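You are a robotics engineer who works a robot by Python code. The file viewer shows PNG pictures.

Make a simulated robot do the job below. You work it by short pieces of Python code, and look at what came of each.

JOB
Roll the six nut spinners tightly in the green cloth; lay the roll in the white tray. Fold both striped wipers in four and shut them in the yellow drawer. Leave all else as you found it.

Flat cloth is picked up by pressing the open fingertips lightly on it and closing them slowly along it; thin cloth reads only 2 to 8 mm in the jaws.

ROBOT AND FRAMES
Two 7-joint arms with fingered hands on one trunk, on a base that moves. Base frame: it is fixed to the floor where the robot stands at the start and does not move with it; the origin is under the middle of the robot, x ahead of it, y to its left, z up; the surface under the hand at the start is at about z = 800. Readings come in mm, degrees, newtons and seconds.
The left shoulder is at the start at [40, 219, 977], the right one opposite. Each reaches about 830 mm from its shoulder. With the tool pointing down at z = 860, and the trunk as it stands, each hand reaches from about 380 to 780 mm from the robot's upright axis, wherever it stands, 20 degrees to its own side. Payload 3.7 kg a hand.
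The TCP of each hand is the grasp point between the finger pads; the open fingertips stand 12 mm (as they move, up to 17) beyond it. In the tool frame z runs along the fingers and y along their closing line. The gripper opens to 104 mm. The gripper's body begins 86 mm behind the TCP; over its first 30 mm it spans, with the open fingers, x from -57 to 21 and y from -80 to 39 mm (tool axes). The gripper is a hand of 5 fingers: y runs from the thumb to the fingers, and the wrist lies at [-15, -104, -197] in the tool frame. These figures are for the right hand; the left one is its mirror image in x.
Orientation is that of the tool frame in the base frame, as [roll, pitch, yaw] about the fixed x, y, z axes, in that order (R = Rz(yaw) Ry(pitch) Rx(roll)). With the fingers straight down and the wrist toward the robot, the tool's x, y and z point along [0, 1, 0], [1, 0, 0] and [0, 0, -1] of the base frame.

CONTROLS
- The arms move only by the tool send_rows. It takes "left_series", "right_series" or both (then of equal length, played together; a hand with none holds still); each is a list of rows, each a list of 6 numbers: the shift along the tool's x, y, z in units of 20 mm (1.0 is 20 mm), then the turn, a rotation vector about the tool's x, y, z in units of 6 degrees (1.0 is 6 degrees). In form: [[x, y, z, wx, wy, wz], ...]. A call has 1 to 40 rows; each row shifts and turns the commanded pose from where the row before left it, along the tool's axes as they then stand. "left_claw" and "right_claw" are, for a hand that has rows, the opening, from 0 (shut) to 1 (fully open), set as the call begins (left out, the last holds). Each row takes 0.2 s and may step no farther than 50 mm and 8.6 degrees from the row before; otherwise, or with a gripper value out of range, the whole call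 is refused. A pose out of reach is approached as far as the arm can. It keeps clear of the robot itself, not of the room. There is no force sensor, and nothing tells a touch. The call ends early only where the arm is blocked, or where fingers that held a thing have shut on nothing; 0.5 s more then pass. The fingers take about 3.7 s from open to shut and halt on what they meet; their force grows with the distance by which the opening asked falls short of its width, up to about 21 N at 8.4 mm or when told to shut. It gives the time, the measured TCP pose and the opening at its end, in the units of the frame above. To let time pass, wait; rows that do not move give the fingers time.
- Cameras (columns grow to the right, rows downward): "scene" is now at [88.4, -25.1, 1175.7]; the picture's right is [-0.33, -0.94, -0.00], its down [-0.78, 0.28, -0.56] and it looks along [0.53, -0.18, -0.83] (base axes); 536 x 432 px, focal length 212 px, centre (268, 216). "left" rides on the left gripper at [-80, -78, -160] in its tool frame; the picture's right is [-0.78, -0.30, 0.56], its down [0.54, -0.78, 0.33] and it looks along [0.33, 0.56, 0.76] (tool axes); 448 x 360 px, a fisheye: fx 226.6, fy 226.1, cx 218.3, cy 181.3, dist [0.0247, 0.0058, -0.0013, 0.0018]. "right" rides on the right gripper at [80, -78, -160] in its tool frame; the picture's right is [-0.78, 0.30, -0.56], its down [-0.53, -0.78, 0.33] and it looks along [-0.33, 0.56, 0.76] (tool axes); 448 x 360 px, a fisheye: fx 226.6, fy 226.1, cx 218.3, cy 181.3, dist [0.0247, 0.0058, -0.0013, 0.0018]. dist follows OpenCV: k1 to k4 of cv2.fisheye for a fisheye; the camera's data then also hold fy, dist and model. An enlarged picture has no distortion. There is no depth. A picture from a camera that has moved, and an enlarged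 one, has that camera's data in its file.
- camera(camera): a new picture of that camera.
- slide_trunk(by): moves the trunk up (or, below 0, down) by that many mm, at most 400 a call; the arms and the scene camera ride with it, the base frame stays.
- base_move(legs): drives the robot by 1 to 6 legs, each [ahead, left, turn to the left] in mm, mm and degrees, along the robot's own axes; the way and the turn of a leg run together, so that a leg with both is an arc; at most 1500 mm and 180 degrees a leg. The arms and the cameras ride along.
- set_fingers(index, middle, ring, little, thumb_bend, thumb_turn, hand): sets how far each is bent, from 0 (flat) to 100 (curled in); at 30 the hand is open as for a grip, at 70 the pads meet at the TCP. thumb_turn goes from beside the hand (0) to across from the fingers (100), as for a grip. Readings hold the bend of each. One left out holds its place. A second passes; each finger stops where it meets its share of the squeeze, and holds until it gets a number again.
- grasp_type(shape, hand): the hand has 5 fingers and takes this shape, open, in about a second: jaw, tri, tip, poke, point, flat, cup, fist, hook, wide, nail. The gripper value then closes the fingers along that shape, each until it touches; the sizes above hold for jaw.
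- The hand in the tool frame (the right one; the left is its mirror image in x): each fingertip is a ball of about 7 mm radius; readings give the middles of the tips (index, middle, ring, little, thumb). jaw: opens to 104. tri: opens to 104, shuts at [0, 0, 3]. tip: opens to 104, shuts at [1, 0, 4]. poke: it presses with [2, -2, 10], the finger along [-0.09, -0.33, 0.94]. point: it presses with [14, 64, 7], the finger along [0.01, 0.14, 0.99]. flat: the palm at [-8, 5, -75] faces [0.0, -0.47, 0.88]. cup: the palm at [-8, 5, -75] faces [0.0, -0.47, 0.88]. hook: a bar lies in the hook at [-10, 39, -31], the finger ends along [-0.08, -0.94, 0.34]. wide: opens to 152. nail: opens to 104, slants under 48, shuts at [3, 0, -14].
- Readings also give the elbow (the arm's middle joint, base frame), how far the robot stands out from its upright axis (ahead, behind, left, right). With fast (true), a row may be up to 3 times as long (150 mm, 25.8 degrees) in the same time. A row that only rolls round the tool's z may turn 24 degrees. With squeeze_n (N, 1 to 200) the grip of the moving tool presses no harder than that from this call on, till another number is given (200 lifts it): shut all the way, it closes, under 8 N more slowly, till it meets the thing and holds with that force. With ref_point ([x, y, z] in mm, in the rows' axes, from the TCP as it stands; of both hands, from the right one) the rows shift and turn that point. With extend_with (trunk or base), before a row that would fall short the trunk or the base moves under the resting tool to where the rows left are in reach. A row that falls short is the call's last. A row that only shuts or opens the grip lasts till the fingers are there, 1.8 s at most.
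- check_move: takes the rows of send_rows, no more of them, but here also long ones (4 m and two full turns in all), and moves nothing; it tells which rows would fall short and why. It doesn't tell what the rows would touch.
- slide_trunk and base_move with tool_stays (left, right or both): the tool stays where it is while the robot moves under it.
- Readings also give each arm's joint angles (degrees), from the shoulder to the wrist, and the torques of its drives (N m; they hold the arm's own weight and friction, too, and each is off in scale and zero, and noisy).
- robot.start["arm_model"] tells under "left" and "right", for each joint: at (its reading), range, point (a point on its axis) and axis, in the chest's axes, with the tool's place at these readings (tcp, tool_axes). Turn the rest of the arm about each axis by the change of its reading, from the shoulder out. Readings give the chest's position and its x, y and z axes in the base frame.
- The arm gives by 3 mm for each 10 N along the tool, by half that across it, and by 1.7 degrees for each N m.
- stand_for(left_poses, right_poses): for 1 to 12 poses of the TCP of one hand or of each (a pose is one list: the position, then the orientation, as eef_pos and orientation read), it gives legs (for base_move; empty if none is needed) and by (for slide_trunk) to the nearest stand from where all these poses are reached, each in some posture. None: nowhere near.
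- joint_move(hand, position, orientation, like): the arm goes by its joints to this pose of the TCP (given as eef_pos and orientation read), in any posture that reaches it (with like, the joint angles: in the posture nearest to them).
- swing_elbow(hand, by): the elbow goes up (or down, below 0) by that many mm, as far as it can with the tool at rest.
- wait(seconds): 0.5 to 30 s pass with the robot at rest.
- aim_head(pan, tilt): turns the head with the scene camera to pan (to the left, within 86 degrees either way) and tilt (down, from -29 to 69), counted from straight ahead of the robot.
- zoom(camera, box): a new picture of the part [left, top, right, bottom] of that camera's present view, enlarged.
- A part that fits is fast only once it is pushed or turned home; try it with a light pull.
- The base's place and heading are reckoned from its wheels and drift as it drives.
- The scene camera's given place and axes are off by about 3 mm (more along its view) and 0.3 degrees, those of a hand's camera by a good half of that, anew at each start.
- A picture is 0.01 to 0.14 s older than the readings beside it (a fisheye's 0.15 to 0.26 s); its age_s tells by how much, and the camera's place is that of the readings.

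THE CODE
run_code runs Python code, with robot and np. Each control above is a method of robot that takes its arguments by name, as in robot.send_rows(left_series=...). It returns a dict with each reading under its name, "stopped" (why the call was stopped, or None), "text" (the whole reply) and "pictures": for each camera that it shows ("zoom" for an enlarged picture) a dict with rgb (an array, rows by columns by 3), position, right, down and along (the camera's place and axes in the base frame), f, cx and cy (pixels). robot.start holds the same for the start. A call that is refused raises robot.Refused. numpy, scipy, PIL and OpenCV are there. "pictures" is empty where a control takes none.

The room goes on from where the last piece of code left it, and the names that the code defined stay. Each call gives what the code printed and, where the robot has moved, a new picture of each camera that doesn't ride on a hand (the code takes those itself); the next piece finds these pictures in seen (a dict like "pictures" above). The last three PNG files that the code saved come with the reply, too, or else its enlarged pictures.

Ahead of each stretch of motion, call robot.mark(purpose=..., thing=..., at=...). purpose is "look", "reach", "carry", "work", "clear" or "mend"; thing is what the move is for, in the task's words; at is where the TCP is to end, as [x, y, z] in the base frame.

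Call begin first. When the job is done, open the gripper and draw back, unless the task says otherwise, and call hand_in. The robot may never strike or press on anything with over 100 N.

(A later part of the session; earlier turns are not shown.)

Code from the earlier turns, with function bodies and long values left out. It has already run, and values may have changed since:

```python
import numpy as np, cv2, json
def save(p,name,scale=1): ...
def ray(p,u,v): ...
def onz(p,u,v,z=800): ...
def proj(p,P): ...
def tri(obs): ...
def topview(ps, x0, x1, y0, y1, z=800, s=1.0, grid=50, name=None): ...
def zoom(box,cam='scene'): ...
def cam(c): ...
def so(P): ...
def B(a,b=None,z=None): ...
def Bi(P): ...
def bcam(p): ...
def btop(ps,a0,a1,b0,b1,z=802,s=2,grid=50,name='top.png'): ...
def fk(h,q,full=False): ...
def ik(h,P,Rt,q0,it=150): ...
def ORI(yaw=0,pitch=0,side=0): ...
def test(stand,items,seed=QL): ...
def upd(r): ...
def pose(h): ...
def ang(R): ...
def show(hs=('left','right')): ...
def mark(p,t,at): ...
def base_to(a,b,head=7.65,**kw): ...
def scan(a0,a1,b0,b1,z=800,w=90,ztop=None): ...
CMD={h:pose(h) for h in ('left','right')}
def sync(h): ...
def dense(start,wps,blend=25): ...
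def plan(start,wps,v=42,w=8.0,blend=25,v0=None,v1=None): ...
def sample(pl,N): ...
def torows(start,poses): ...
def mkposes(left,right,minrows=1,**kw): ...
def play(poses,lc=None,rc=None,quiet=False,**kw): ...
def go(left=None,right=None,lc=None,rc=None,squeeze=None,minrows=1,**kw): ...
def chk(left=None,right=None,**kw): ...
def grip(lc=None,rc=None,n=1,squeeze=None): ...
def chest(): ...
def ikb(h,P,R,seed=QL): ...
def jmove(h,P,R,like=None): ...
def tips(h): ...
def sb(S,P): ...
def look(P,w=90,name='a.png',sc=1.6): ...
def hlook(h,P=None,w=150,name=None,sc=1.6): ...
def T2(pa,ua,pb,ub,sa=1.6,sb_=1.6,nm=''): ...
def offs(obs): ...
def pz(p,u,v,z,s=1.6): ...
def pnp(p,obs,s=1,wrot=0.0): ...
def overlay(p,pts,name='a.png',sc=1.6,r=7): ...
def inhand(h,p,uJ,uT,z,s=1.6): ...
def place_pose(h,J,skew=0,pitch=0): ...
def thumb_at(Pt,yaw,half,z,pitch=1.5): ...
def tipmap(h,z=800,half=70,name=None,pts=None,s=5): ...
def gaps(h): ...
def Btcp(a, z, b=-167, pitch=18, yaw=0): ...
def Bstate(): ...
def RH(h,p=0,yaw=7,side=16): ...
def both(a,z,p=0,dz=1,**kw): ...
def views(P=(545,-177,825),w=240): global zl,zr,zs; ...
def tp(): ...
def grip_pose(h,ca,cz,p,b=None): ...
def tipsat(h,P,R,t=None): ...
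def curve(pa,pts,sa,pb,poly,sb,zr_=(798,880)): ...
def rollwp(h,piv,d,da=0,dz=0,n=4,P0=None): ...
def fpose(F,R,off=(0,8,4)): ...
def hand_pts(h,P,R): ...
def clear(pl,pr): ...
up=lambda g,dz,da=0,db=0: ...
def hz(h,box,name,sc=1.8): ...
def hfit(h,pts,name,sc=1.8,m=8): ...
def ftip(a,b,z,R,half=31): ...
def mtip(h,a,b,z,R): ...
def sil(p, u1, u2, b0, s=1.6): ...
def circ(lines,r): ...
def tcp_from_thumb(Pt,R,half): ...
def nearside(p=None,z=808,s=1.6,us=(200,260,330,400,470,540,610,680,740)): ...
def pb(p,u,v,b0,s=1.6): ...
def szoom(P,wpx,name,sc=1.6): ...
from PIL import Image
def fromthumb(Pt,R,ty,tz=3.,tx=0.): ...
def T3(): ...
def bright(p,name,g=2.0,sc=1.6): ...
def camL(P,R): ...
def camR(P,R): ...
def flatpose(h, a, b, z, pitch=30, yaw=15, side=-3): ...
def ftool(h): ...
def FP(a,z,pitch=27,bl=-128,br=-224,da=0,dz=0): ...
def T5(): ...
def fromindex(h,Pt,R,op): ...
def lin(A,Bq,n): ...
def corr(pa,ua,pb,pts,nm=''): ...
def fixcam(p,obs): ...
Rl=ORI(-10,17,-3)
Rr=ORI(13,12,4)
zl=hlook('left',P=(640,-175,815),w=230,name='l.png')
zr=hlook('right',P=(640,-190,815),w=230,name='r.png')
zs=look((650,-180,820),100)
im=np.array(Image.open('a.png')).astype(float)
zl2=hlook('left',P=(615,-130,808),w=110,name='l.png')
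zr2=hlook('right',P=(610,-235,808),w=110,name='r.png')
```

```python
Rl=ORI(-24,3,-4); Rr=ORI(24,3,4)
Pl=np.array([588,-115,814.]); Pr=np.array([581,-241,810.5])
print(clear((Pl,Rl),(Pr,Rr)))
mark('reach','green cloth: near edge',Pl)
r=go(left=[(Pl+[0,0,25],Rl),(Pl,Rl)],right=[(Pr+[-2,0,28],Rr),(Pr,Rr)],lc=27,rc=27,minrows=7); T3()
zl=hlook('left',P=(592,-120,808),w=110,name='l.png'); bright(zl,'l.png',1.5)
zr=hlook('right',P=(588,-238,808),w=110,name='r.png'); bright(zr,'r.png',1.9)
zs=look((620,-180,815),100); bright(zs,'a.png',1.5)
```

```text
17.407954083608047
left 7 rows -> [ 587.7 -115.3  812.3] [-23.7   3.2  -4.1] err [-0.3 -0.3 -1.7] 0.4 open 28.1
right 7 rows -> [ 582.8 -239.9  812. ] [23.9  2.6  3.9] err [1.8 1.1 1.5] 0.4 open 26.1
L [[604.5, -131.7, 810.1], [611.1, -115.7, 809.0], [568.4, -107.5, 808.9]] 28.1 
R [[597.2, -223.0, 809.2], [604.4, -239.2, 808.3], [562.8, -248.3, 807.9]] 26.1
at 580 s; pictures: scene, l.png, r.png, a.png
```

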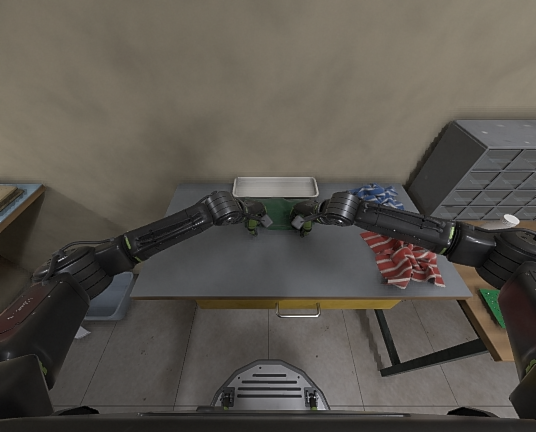

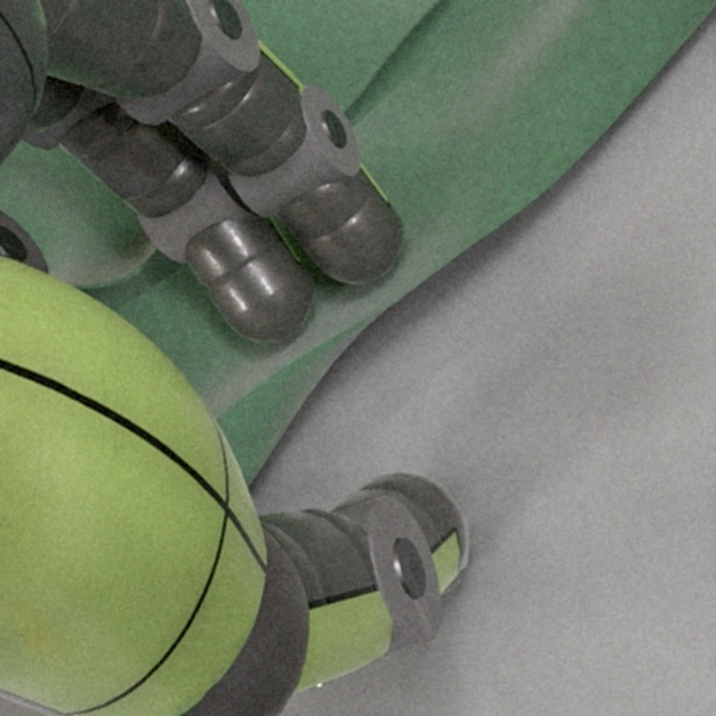

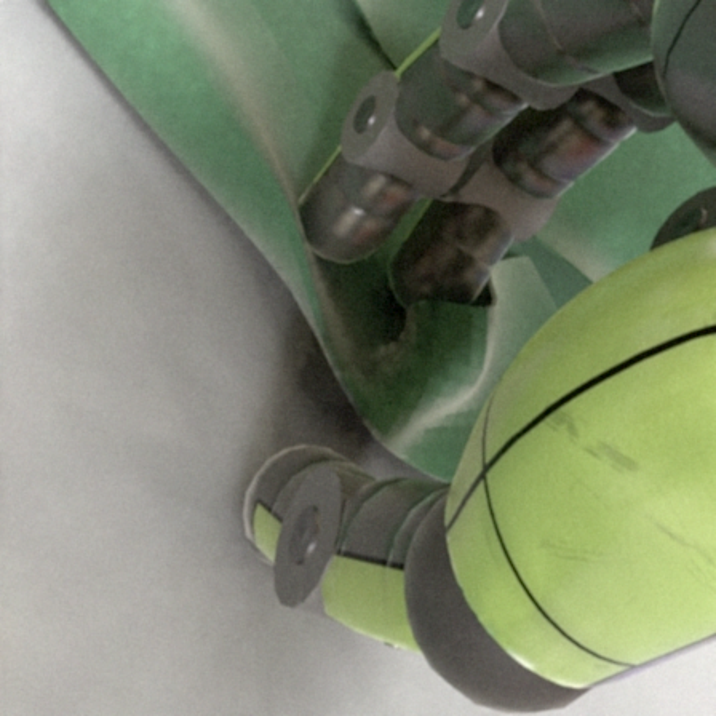

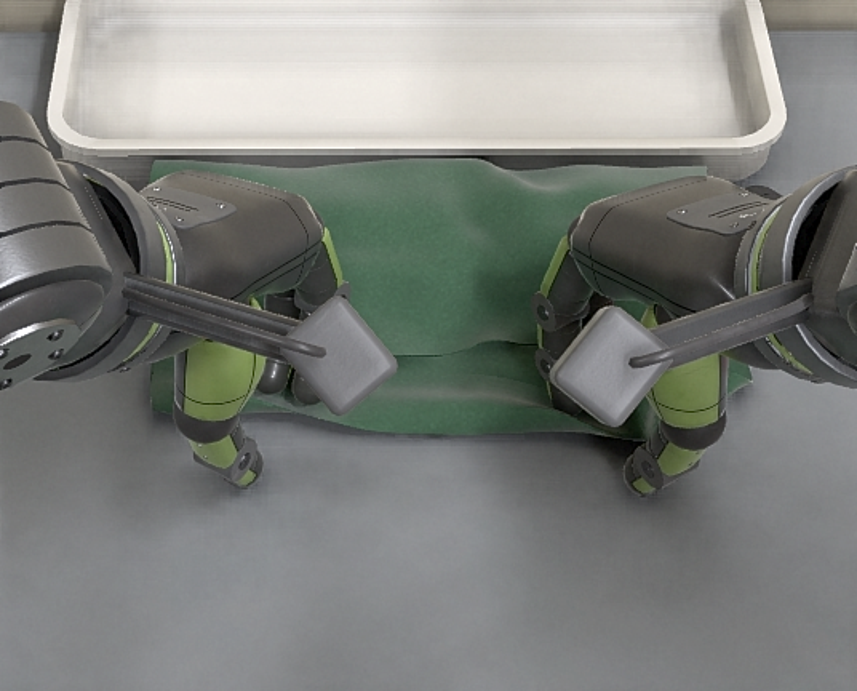

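```python
mark('work','green cloth: pinch the near edge',Pl+[13,-5,0])
dl=Rl[:,1]*15; dr=Rr[:,1]*14; dl[2]=-1.2; dr[2]=-0.5
r=go(left=[(Pl+[0,0,-1.5],Rl),(Pl+dl,Rl)],right=[(Pr+[0,0,-0.5],Rr),(Pr+dr,Rr)],lc=0,rc=0,squeeze=20,minrows=7); print(gaps('left'),gaps('right')); T3()
r=go(left=[((608,-118,838),ORI(-22,3,-6))],right=[((602,-238,835),ORI(22,3,6))],minrows=4); print(gaps('left'),gaps('right')); T3()
zl=hlook('left',P=(615,-150,825),w=160,name='l.png'); bright(zl,'l.png',1.5)
zr=hlook('right',P=(615,-210,825),w=160,name='r.png'); bright(zr,'r.png',1.9)
zs=look((630,-180,820),100); bright(zs,'a.png',1.5)
```

```text
left 7 rows -> [ 602.2 -121.3  812.6] [-23.7   3.4  -4.1] err [ 0.5 -0.3 -0.2] 0.5 open 0.0
right 7 rows -> [ 596.8 -233.   812.2] [23.9  2.6  3.9] err [3.  2.3 2.2] 0.4 open 0.0
(array([9.1, 9.1]), [[-5.9, 3.3, 4.9], [9.0, -2.3, 3.0], [0.0, -3.3, 2.9]]) (array([ 9.9, 13.7]), [[2.8, 0.5, 2.8], [-8.9, 1.8, 3.4], [-0.3, -8.9, 3.3]])
L [[603.0, -128.5, 808.3], [603.8, -112.5, 808.8], [599.3, -120.3, 809.5]] 0.0 
R [[596.1, -230.0, 809.6], [602.1, -240.1, 808.3], [588.8, -236.6, 808.5]] 0.0
left 4 rows -> [ 608.2 -118.   836.2] [-21.9   3.3  -5.8] err [ 0.2 -0.  -1.8] 0.4 open 0.0
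right 4 rows -> [ 604.5 -236.6  836.2] [22.   2.5  5.7] err [2.5 1.4 1.2] 0.6 open 0.0
(array([9.7, 9.9]), [[-4.9, 4.7, 5.4], [9.8, -2.8, 1.8], [0.0, -3.3, 2.9]]) (array([ 9.9, 13.7]), [[2.8, 0.5, 2.8], [-8.9, 1.8, 3.4], [-0.3, -8.9, 3.3]])
L [[610.8, -124.9, 831.6], [609.3, -108.2, 833.3], [605.2, -117.1, 833.1]] 0.0 
R [[603.9, -233.5, 833.7], [609.5, -243.7, 832.0], [596.4, -239.8, 832.5]] 0.0
at 585 s; pictures: scene, l.png, r.png, a.png
```

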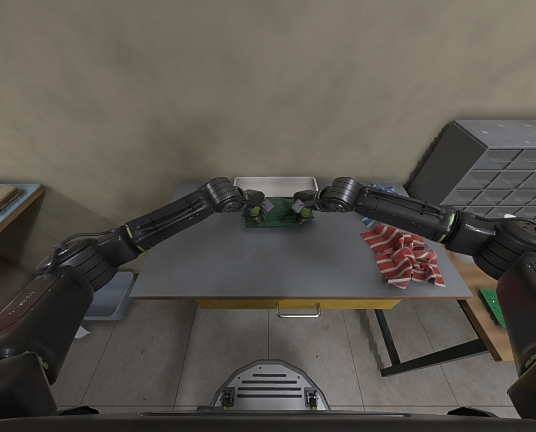

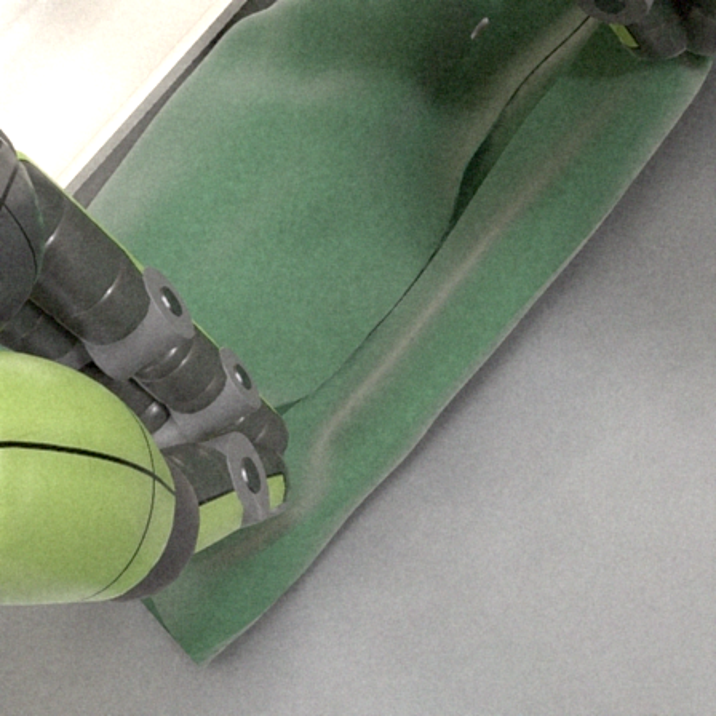

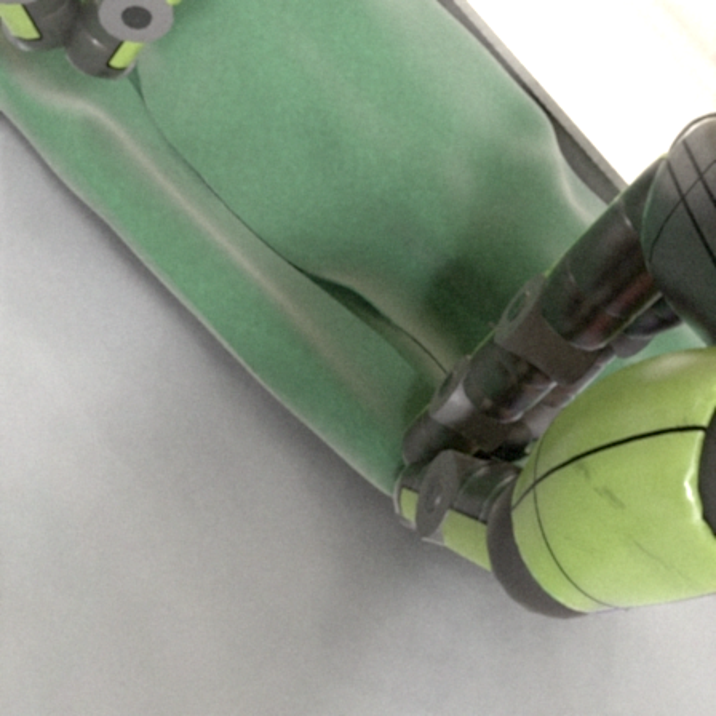

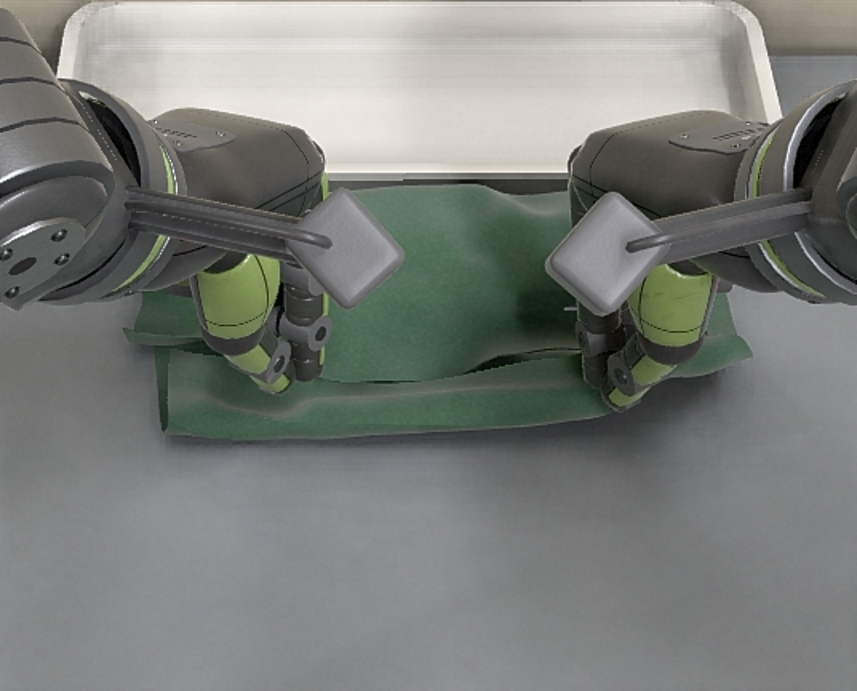

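```python
Rl=ORI(-22,3,-4); Pl=np.array([595,-115,813.5])
mark('mend','green cloth: pinch the near edge',Pl)
r=go(left=[((597,-115,836),Rl)],lc=36,minrows=6)
r=go(left=[(Pl,Rl)],minrows=3); T3()
zl=hlook('left',P=(598,-120,808),w=110,name='l.png'); bright(zl,'l.png',1.5)
zr=hlook('right',P=(598,-130,812),w=110,name='r.png'); bright(zr,'r.png',1.9)
```

```text
left 6 rows -> [ 597.5 -114.7  833.6] [-22.    3.2  -3.8] err [ 0.5  0.3 -2.4] 0.3 open 36.3
left 3 rows -> [ 595.  -115.4  812.4] [-22.    3.2  -4.1] err [ 0.  -0.4 -1.1] 0.2 open 36.3
L [[614.8, -132.5, 810.1], [621.8, -118.0, 810.0], [571.3, -106.1, 808.4]] 36.3 
R [[603.6, -233.5, 833.8], [609.2, -243.7, 832.1], [596.1, -239.8, 832.6]] 0.0
at 588 s; pictures: scene, l.png, r.png
```

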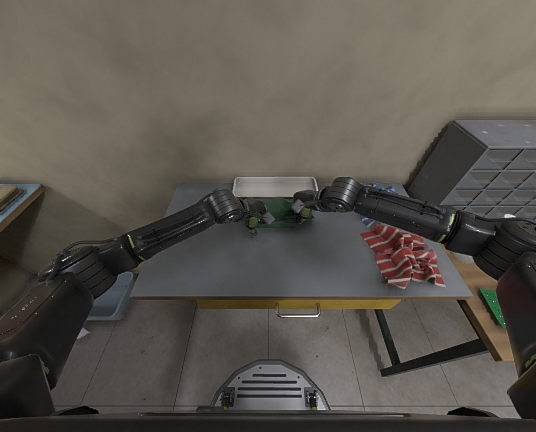

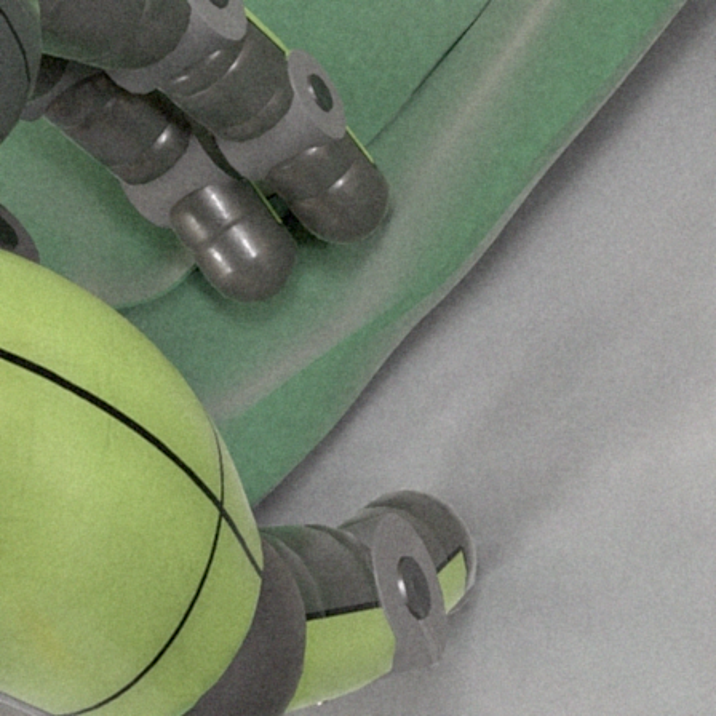

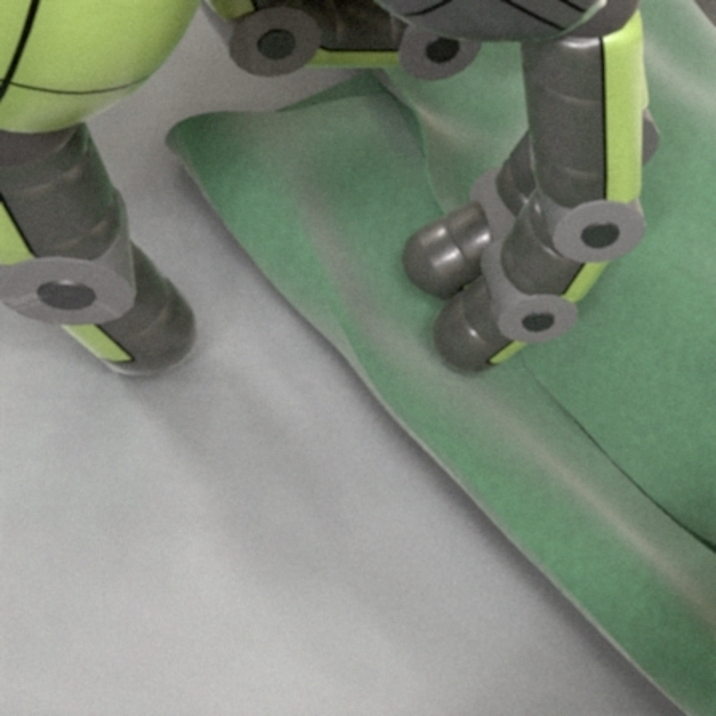

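```python
Rl2=ORI(-22,5,-4); dl=Rl[:,1]*15; dl[2]=-0.6
r=go(left=[(Pl+dl,Rl2)],lc=0,squeeze=20,minrows=8); print(gaps('left')); T3()
r=go(left=[((612,-118,838),ORI(-20,3,-8))],minrows=4); print(gaps('left'),gaps('right')); T3()
zl=hlook('left',P=(615,-150,825),w=160,name='l.png'); bright(zl,'l.png',1.5)
zr=hlook('right',P=(615,-190,825),w=190,name='r.png'); bright(zr,'r.png',1.9)
zs=look((630,-180,820),100); bright(zs,'a.png',1.5)
```

```text
left 8 rows -> [ 609.5 -121.5  813.6] [-22.    5.1  -3.9] err [ 0.7 -0.9  0.7] 0.1 open 0.0
(array([15.6, 13.8]), [[-9.4, 2.4, 4.6], [7.5, 1.8, 5.0], [0.1, -9.9, 5.2]])
L [[608.5, -131.5, 809.9], [614.3, -115.8, 808.3], [600.7, -118.2, 807.5]] 0.0 
R [[604.2, -233.7, 833.7], [609.8, -244.0, 832.0], [596.6, -240.1, 832.5]] 0.0
left 4 rows -> [ 612.1 -118.2  836.2] [-19.9   3.   -7.9] err [ 0.1 -0.2 -1.8] 0.1 open 0.0
(array([11.7, 15. ]), [[-7.2, 0.7, 4.1], [8.9, 2.2, 5.3], [-0.8, -9.1, 3.9]]) (array([ 9.9, 13.7]), [[2.8, 0.5, 2.8], [-8.9, 1.8, 3.4], [-0.3, -8.9, 3.3]])
L [[610.3, -125.8, 833.2], [617.2, -111.5, 829.8], [603.3, -116.5, 832.0]] 0.0 
R [[604.3, -233.4, 833.7], [610.0, -243.6, 832.0], [596.8, -239.7, 832.5]] 0.0
at 591 s; pictures: scene, l.png, r.png, a.png
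```

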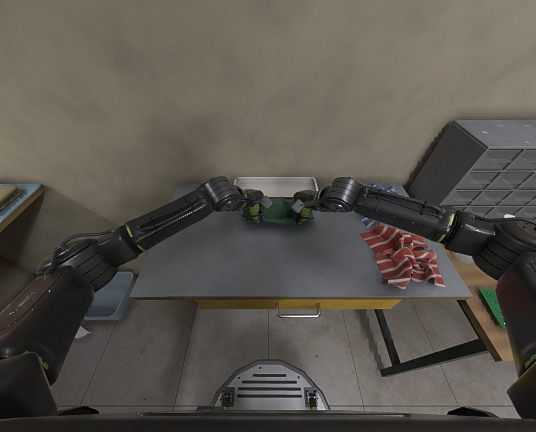

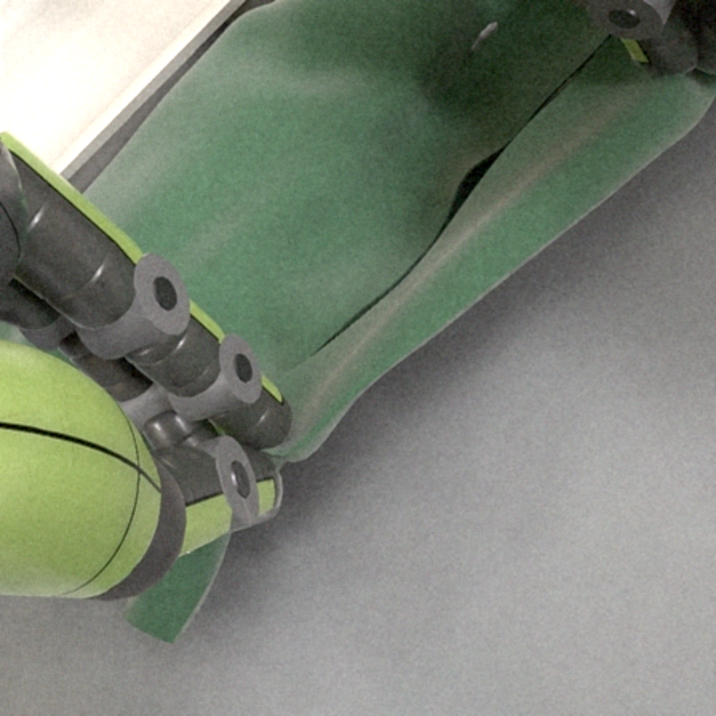

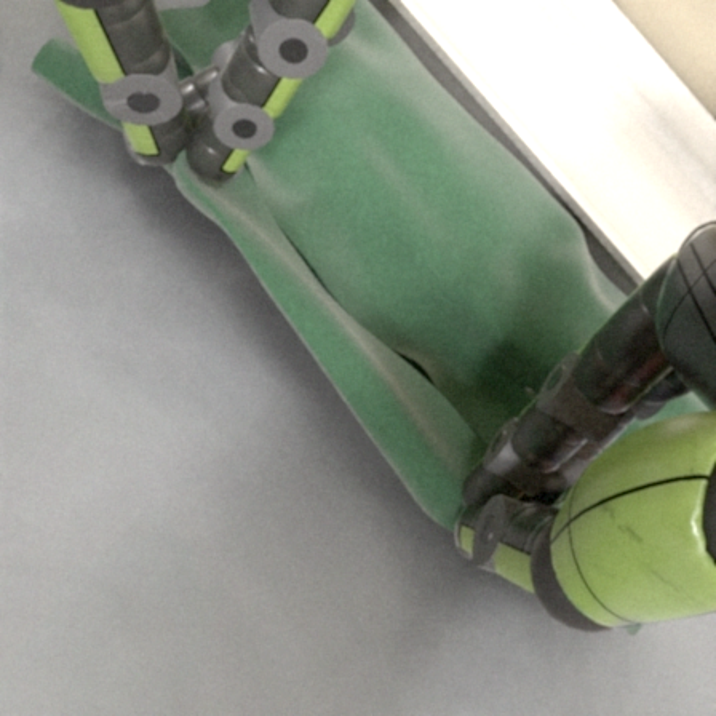

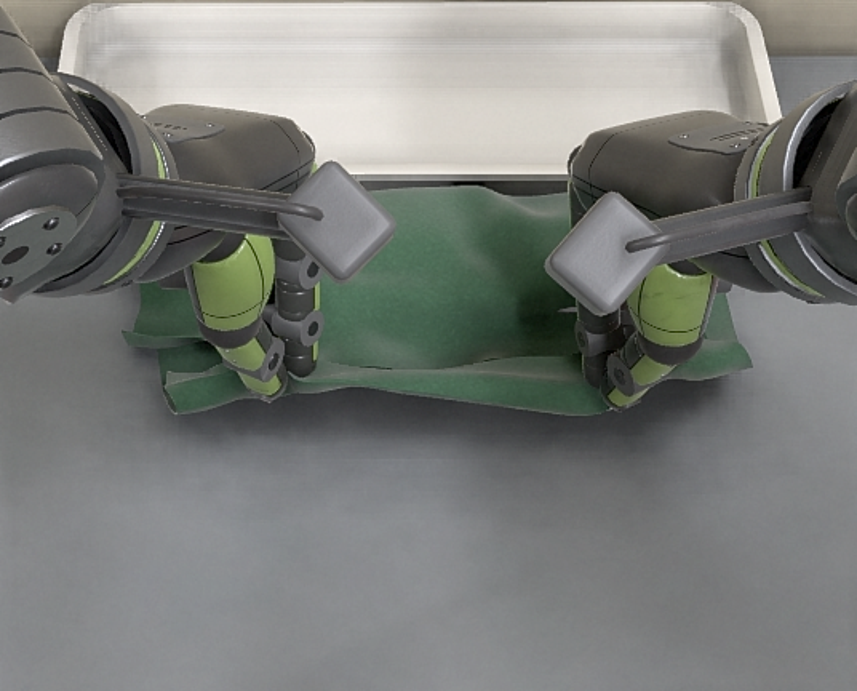

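```python
Rl=ORI(-17,0,-11); Rr=ORI(17,0,11)
print(clear((np.array([680,-118,864.]),Rl),(np.array([682,-238,864.]),Rr)))
mark('work','green cloth: wrap it tightly over the nut spinners',(682,-118,864))
r=go(left=[((630,-118,854),Rl),((658,-118,863),Rl),((682,-118,864),Rl)],right=[((622,-238,855),Rr),((655,-238,866),Rr),((684,-238,866),Rr)],minrows=10); print(gaps('left'),gaps('right')); T3()
zl=hlook('left',P=(680,-175,830),w=170,name='l.png'); bright(zl,'l.png',1.5)
zr=hlook('right',P=(680,-185,830),w=170,name='r.png'); bright(zr,'r.png',1.9)
zs=look((670,-180,830),90); bright(zs,'a.png',1.5)
```

```text
19.830416879093676
left 10 rows -> [ 682.5 -118.7  862.5] [-17.1   0.2 -10.7] err [ 0.5 -0.7 -1.5] 0.4 open 0.0
right 10 rows -> [ 687.4 -235.9  867. ] [16.7 -0.3 11. ] err [3.4 2.1 1. ] 0.4 open 0.0
(array([11.7, 15. ]), [[-7.2, 0.7, 4.1], [8.9, 2.2, 5.3], [-0.8, -9.1, 3.9]]) (array([ 9.9, 13.7]), [[2.8, 0.5, 2.8], [-8.9, 1.8, 3.4], [-0.3, -8.9, 3.3]])
L [[680.8, -126.4, 859.8], [686.9, -111.9, 855.6], [673.3, -117.5, 858.8]] 0.0 
R [[686.9, -232.6, 864.8], [691.4, -243.1, 862.0], [678.8, -238.2, 863.7]] 0.0
at 594 s; pictures: scene, l.png, r.png, a.png
```

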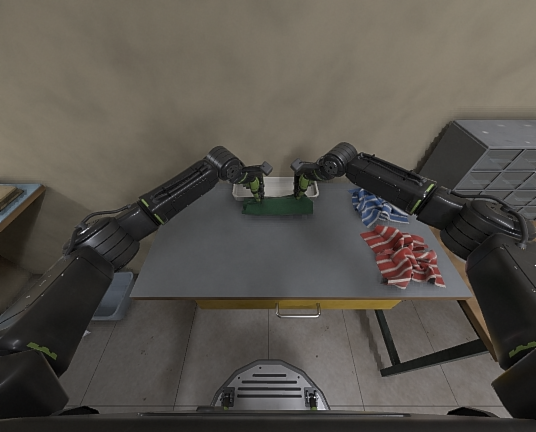

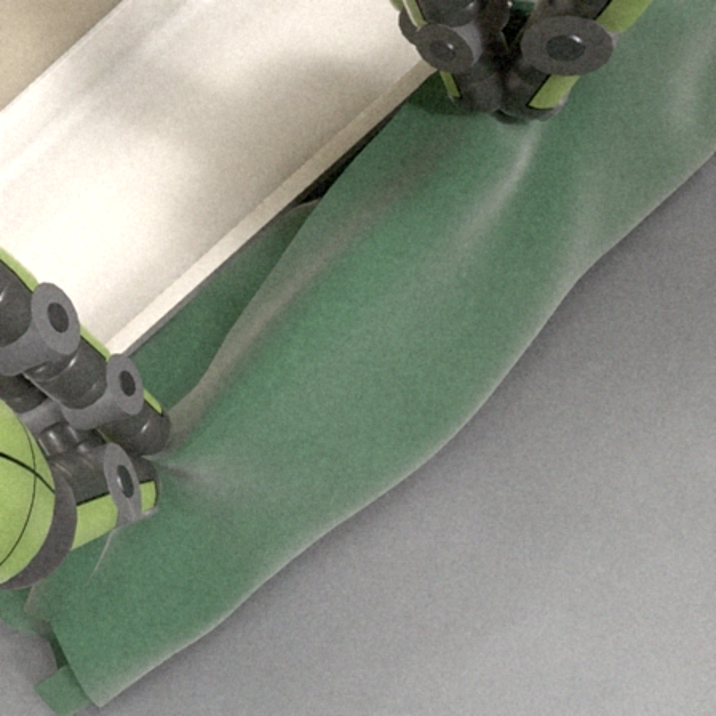

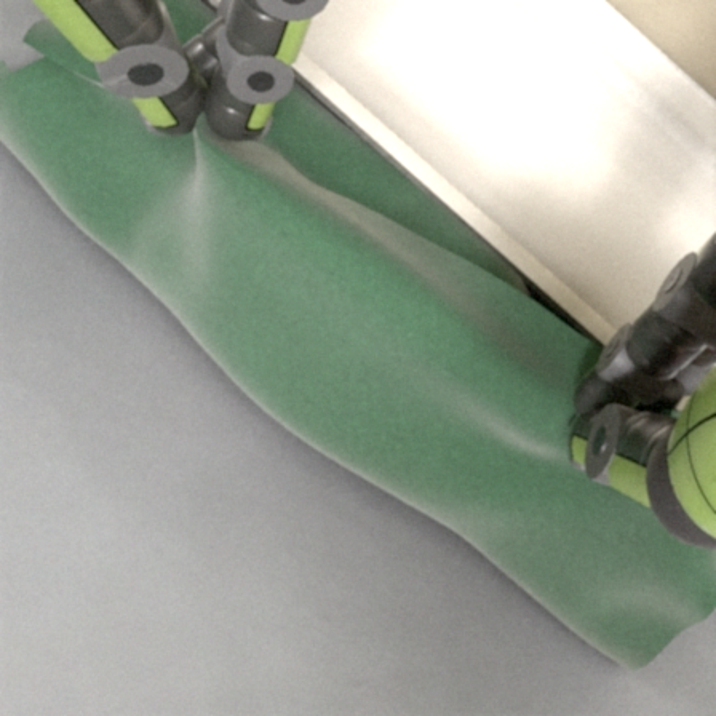

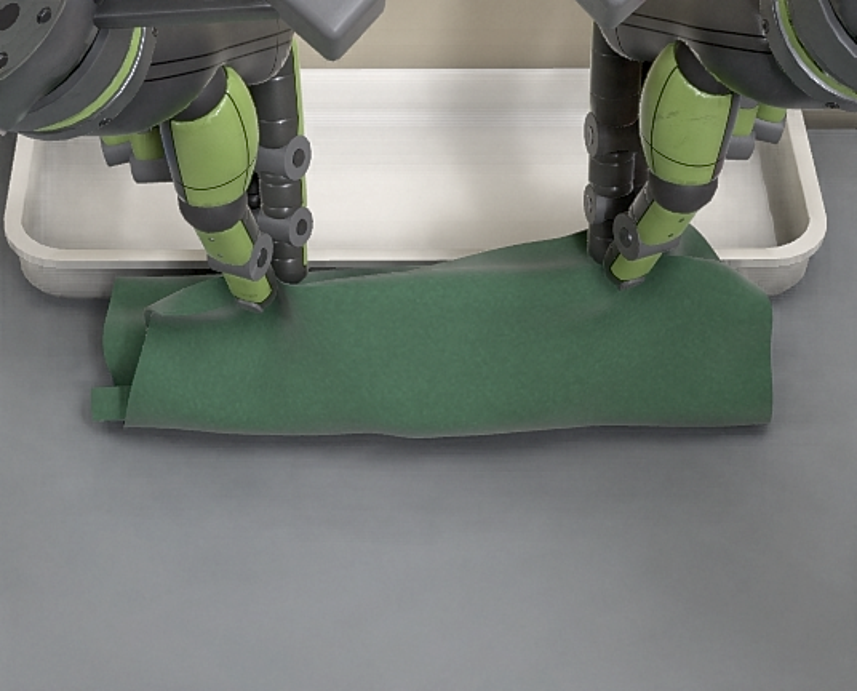

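```python
for uv in [(128,427),(250,433),(420,438),(600,426),(770,424)]: print(uv,pz(zs,*uv,806).round(),pz(zs,*uv,812).round())
```

```text
(128, 427) [657. -69. 806.] [651. -70. 812.]
(250, 433) [ 654. -114.  806.] [ 648. -114.  812.]
(420, 438) [ 651. -176.  806.] [ 646. -176.  812.]
(600, 426) [ 657. -243.  806.] [ 652. -242.  812.]
(770, 424) [ 658. -305.  806.] [ 653. -304.  812.]
at 594 s; pictures: none, as the robot has not moved
```

```python
r=go(left=[((703,-118,864),Rl)],right=[((703,-238,865),Rr)],minrows=4); print(gaps('left'),gaps('right')); T3()
zl=hlook('left',P=(690,-175,830),w=170,name='l.png'); bright(zl,'l.png',1.5)
zr=hlook('right',P=(690,-185,830),w=170,name='r.png'); bright(zr,'r.png',1.9)
zs=look((680,-180,830),90); bright(zs,'a.png',1.5); print(nearside(zs,z=808,us=(150,250,330,420,500,600,680,750)))
```

```text
left 4 rows -> [ 703.7 -118.6  862.4] [-17.    0.2 -11.1] err [ 0.7 -0.6 -1.6] 0.2 open 0.0
right 4 rows -> [ 705.7 -236.2  865.8] [16.7 -0.3 11. ] err [2.7 1.8 0.8] 0.4 open 0.0
(array([11.7, 15. ]), [[-7.2, 0.7, 4.1], [8.9, 2.2, 5.3], [-0.8, -9.1, 3.9]]) (array([ 9.9, 13.7]), [[2.8, 0.5, 2.8], [-8.9, 1.8, 3.4], [-0.3, -8.9, 3.3]])
L [[702.1, -126.3, 859.8], [708.1, -111.9, 855.5], [694.5, -117.4, 858.7]] 0.0 
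R [[705.3, -232.9, 863.6], [709.8, -243.4, 860.8], [697.1, -238.4, 862.5]] 0.0
[[671.0, -76.0], [668.0, -113.0], [665.0, -143.0], [666.0, -176.0], [666.0, -206.0], [665.0, -243.0], [664.0, -273.0], [666.0, -299.0]]
at 595 s; pictures: scene, l.png, r.png, a.png
```

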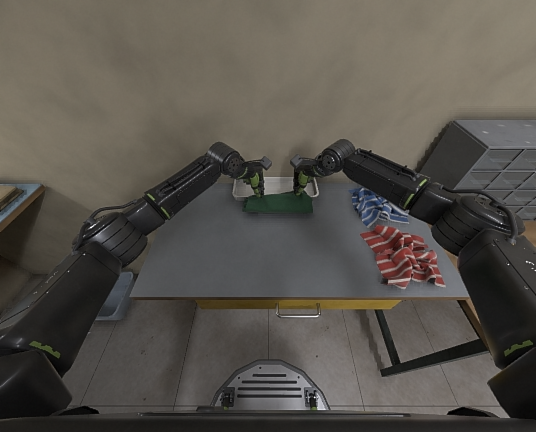

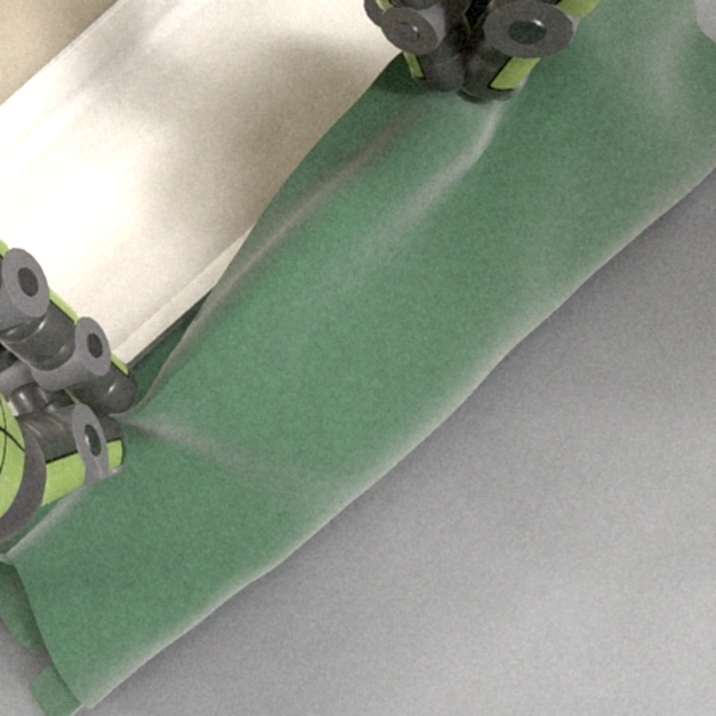

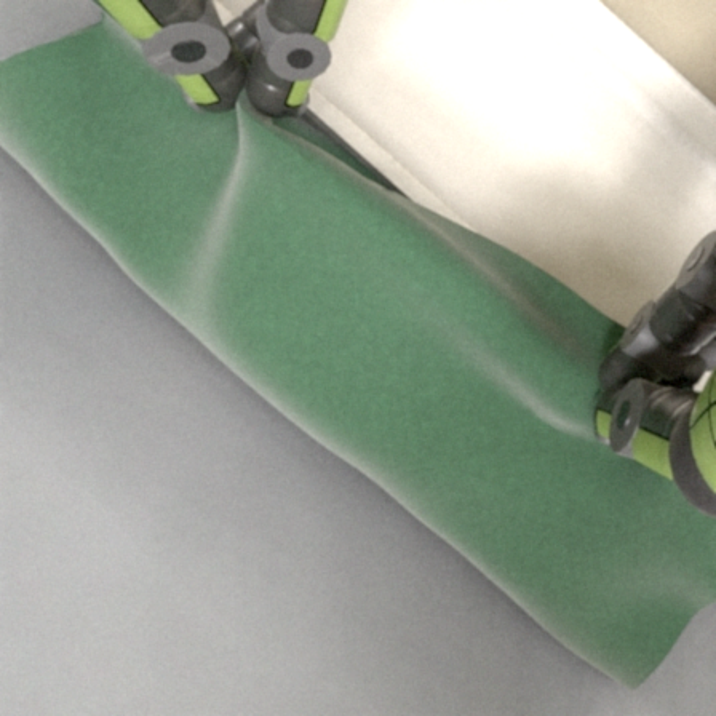

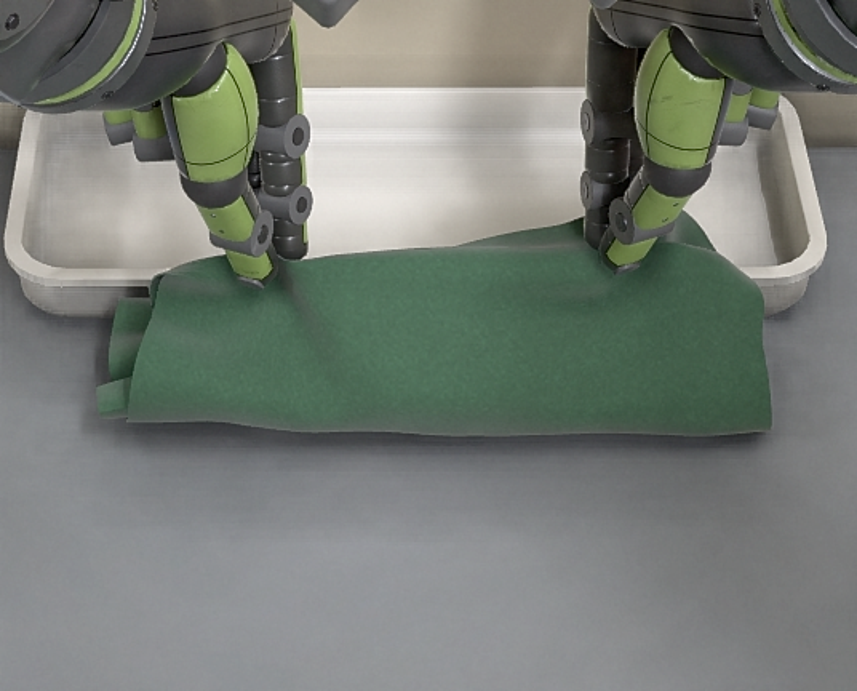

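```python
r=go(left=[((719,-118,861),Rl)],right=[((720,-238,861),Rr)],minrows=4); print(gaps('left'),gaps('right')); T3()
zl=hlook('left',P=(700,-150,830),w=170,name='l.png'); bright(zl,'l.png',1.5)
zr=hlook('right',P=(700,-185,830),w=170,name='r.png'); bright(zr,'r.png',1.9)
zs=look((680,-180,830),90); bright(zs,'a.png',1.5); print(nearside(zs,z=808,us=(150,250,330,420,500,600,680,750)))
```

```text
left 4 rows -> [ 719.4 -118.7  858.9] [-17.    0.2 -11.1] err [ 0.4 -0.7 -2.1] 0.2 open 0.0
right 4 rows -> [ 723.  -237.3  861.7] [16.6 -0.2 11. ] err [3.  0.7 0.7] 0.5 open 0.0
(array([11.7, 15. ]), [[-7.2, 0.7, 4.1], [8.9, 2.2, 5.3], [-0.8, -9.1, 3.9]]) (array([ 9.9, 13.7]), [[2.8, 0.5, 2.8], [-8.9, 1.8, 3.4], [-0.3, -8.9, 3.3]])
L [[717.8, -126.4, 856.3], [723.8, -112.0, 852.0], [710.3, -117.5, 855.2]] 0.0 
R [[722.5, -234.0, 859.5], [727.0, -244.5, 856.7], [714.3, -239.5, 858.4]] 0.0
[[669.0, -76.0], [670.0, -113.0], [674.0, -143.0], [676.0, -177.0], [674.0, -207.0], [672.0, -244.0], [670.0, -273.0], [672.0, -299.0]]
at 597 s; pictures: scene, l.png, r.png, a.png
```

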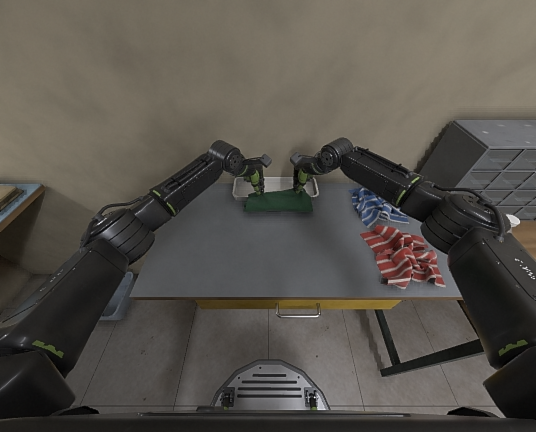

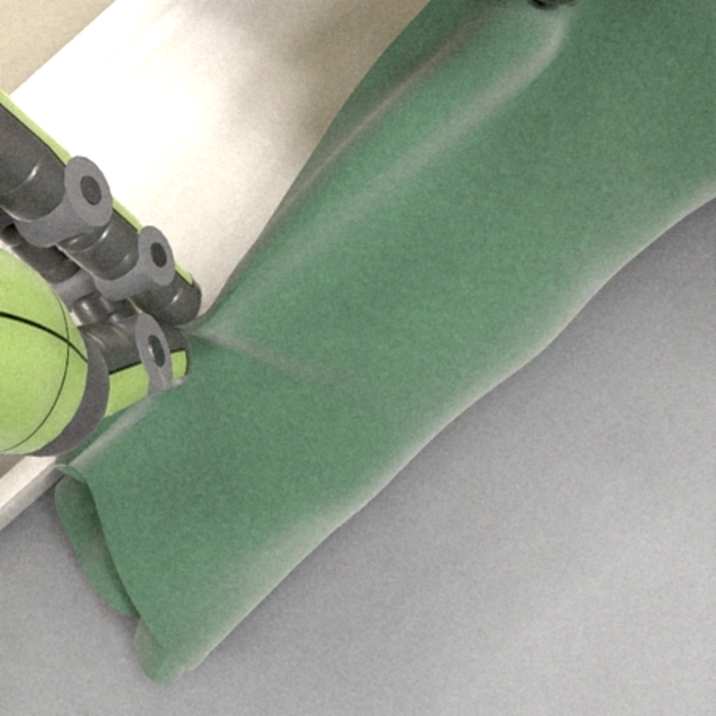

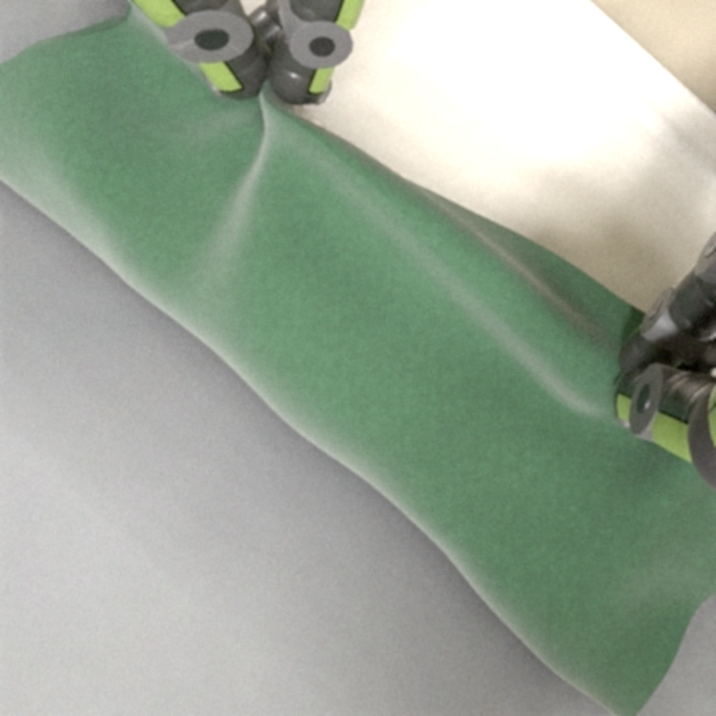

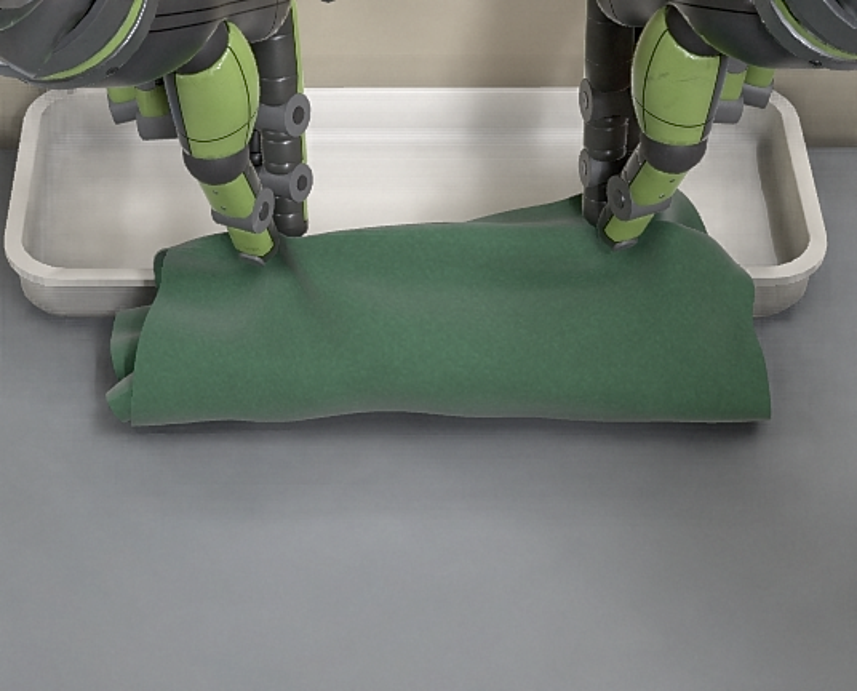

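```python
mark('work','green cloth: press the wrap shut',(716,-118,850))
def errs(): return [ (pose(h)[0]-CMD[h][0]).round(1).tolist() for h in ('left','right')]
Rl=ORI(-17,5,-10); Rr=ORI(17,5,10)
r=go(left=[((716,-118,852),Rl)],right=[((716,-238,850),Rr)],minrows=3); T3()
zl=hlook('left',P=(700,-150,830),w=170,name='l.png'); bright(zl,'l.png',1.5)
zr=hlook('right',P=(700,-185,830),w=170,name='r.png'); bright(zr,'r.png',1.9)
zs=look((680,-180,830),90); bright(zs,'a.png',1.5); print(nearside(zs,z=808,us=(150,250,330,420,500,600,680,750)))
```

```text
left 3 rows -> [ 716.8 -118.3  850.4] [-17.1   5.   -9.9] err [ 0.8 -0.3 -1.6] 0.1 open 0.0
right 3 rows -> [ 719.  -236.4  851. ] [16.8  4.9  9.9] err [3.  1.6 1. ] 0.2 open 0.0
L [[715.4, -126.0, 847.7], [721.8, -111.6, 843.9], [708.1, -117.1, 845.9]] 0.0 
R [[718.8, -233.1, 848.8], [723.5, -243.6, 846.3], [710.7, -238.6, 846.9]] 0.0
[[666.0, -76.0], [669.0, -113.0], [673.0, -143.0], [672.0, -177.0], [667.0, -206.0], [667.0, -243.0], [664.0, -272.0], [665.0, -298.0]]
at 598 s; pictures: scene, l.png, r.png, a.png
```

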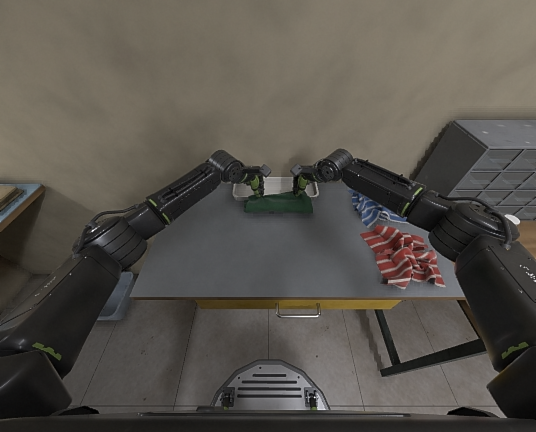

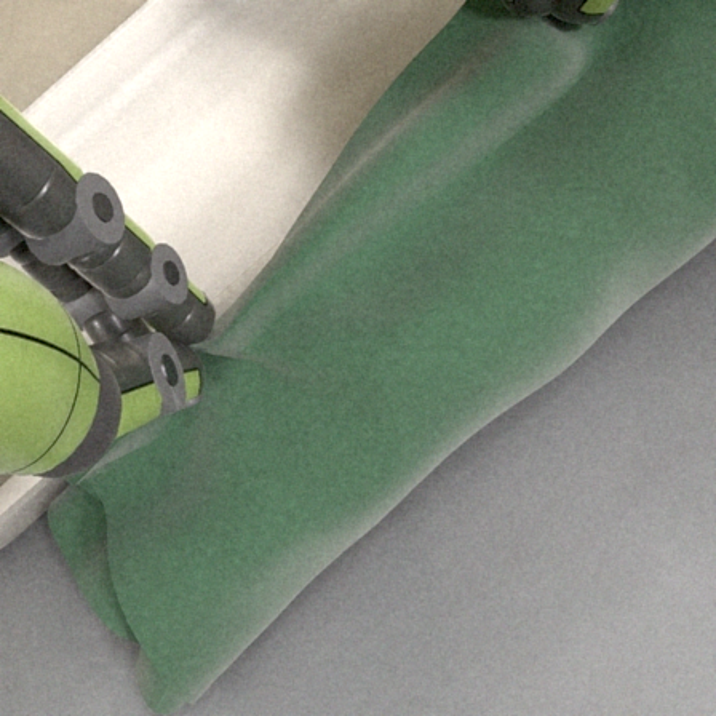

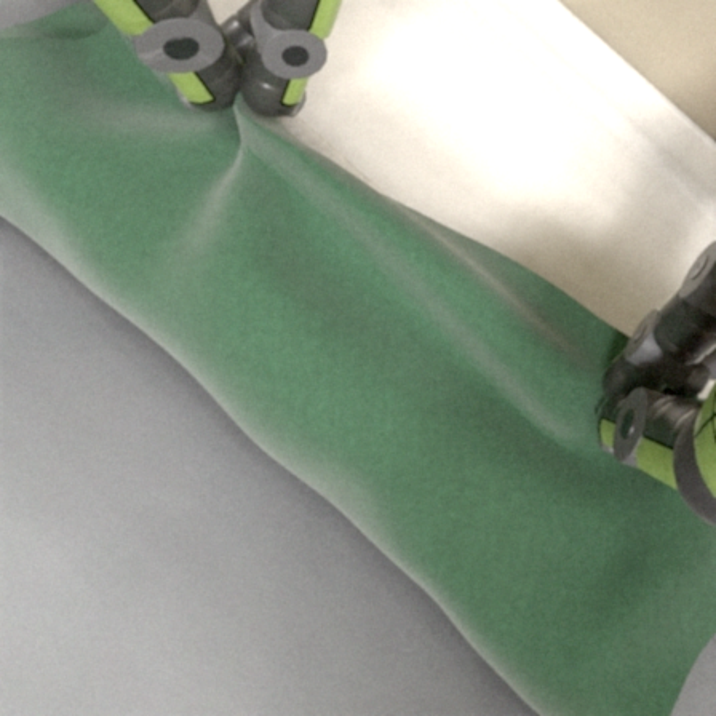

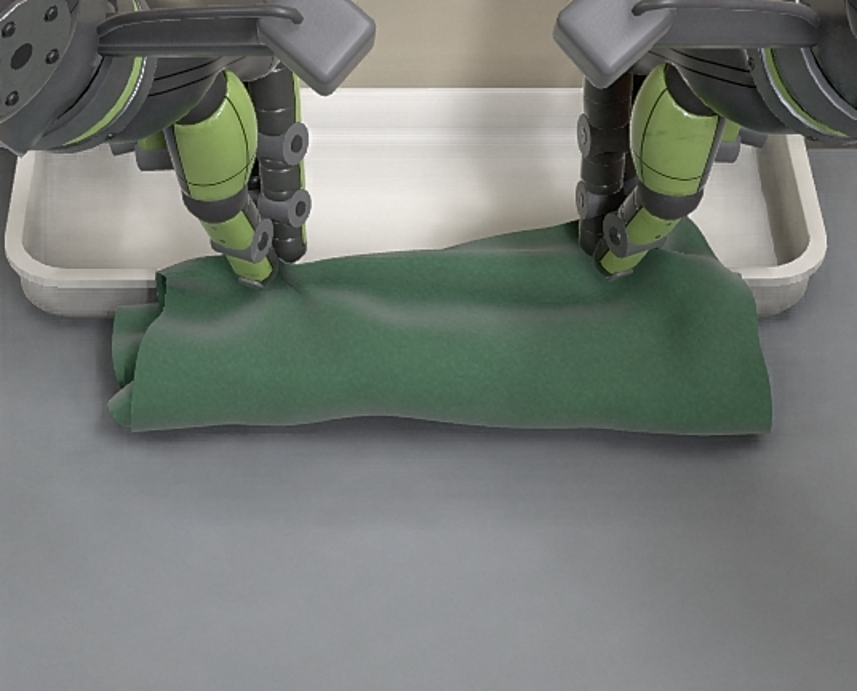

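```python
Rl=ORI(-13,10,-9); Rr=ORI(13,10,9)
print(clear((np.array([705,-117,840.]),Rl),(np.array([704,-239,838.]),Rr)))
r=go(left=[((708,-117,847),Rl),((705.5,-117,839),Rl)],right=[((707,-239,845),Rr),((704,-239,836),Rr)],minrows=3); T3()
zl=hlook('left',P=(690,-150,825),w=170,name='l.png'); bright(zl,'l.png',1.5)
zr=hlook('right',P=(690,-195,825),w=170,name='r.png'); bright(zr,'r.png',1.9)
zs=look((680,-180,830),90); bright(zs,'a.png',1.5); print(nearside(zs,z=808,us=(150,250,330,420,500,600,680,750)))
```

```text
10.717825451288604
left 3 rows -> [ 705.9 -117.3  837.9] [-12.8  10.2  -9.1] err [ 0.4 -0.3 -1.1] 0.3 open 0.0
right 3 rows -> [ 707.3 -238.2  837.6] [12.9 10.   8.7] err [3.3 0.8 1.6] 0.3 open 0.0
L [[705.3, -125.1, 835.2], [709.4, -110.5, 831.9], [697.5, -116.8, 832.6]] 0.0 
R [[707.5, -234.9, 835.4], [711.7, -245.7, 833.3], [699.3, -239.8, 832.8]] 0.0
[[664.0, -77.0], [668.0, -113.0], [669.0, -143.0], [665.0, -176.0], [662.0, -206.0], [658.0, -242.0], [656.0, -272.0], [656.0, -297.0]]
at 599 s; pictures: scene, l.png, r.png, a.png
```

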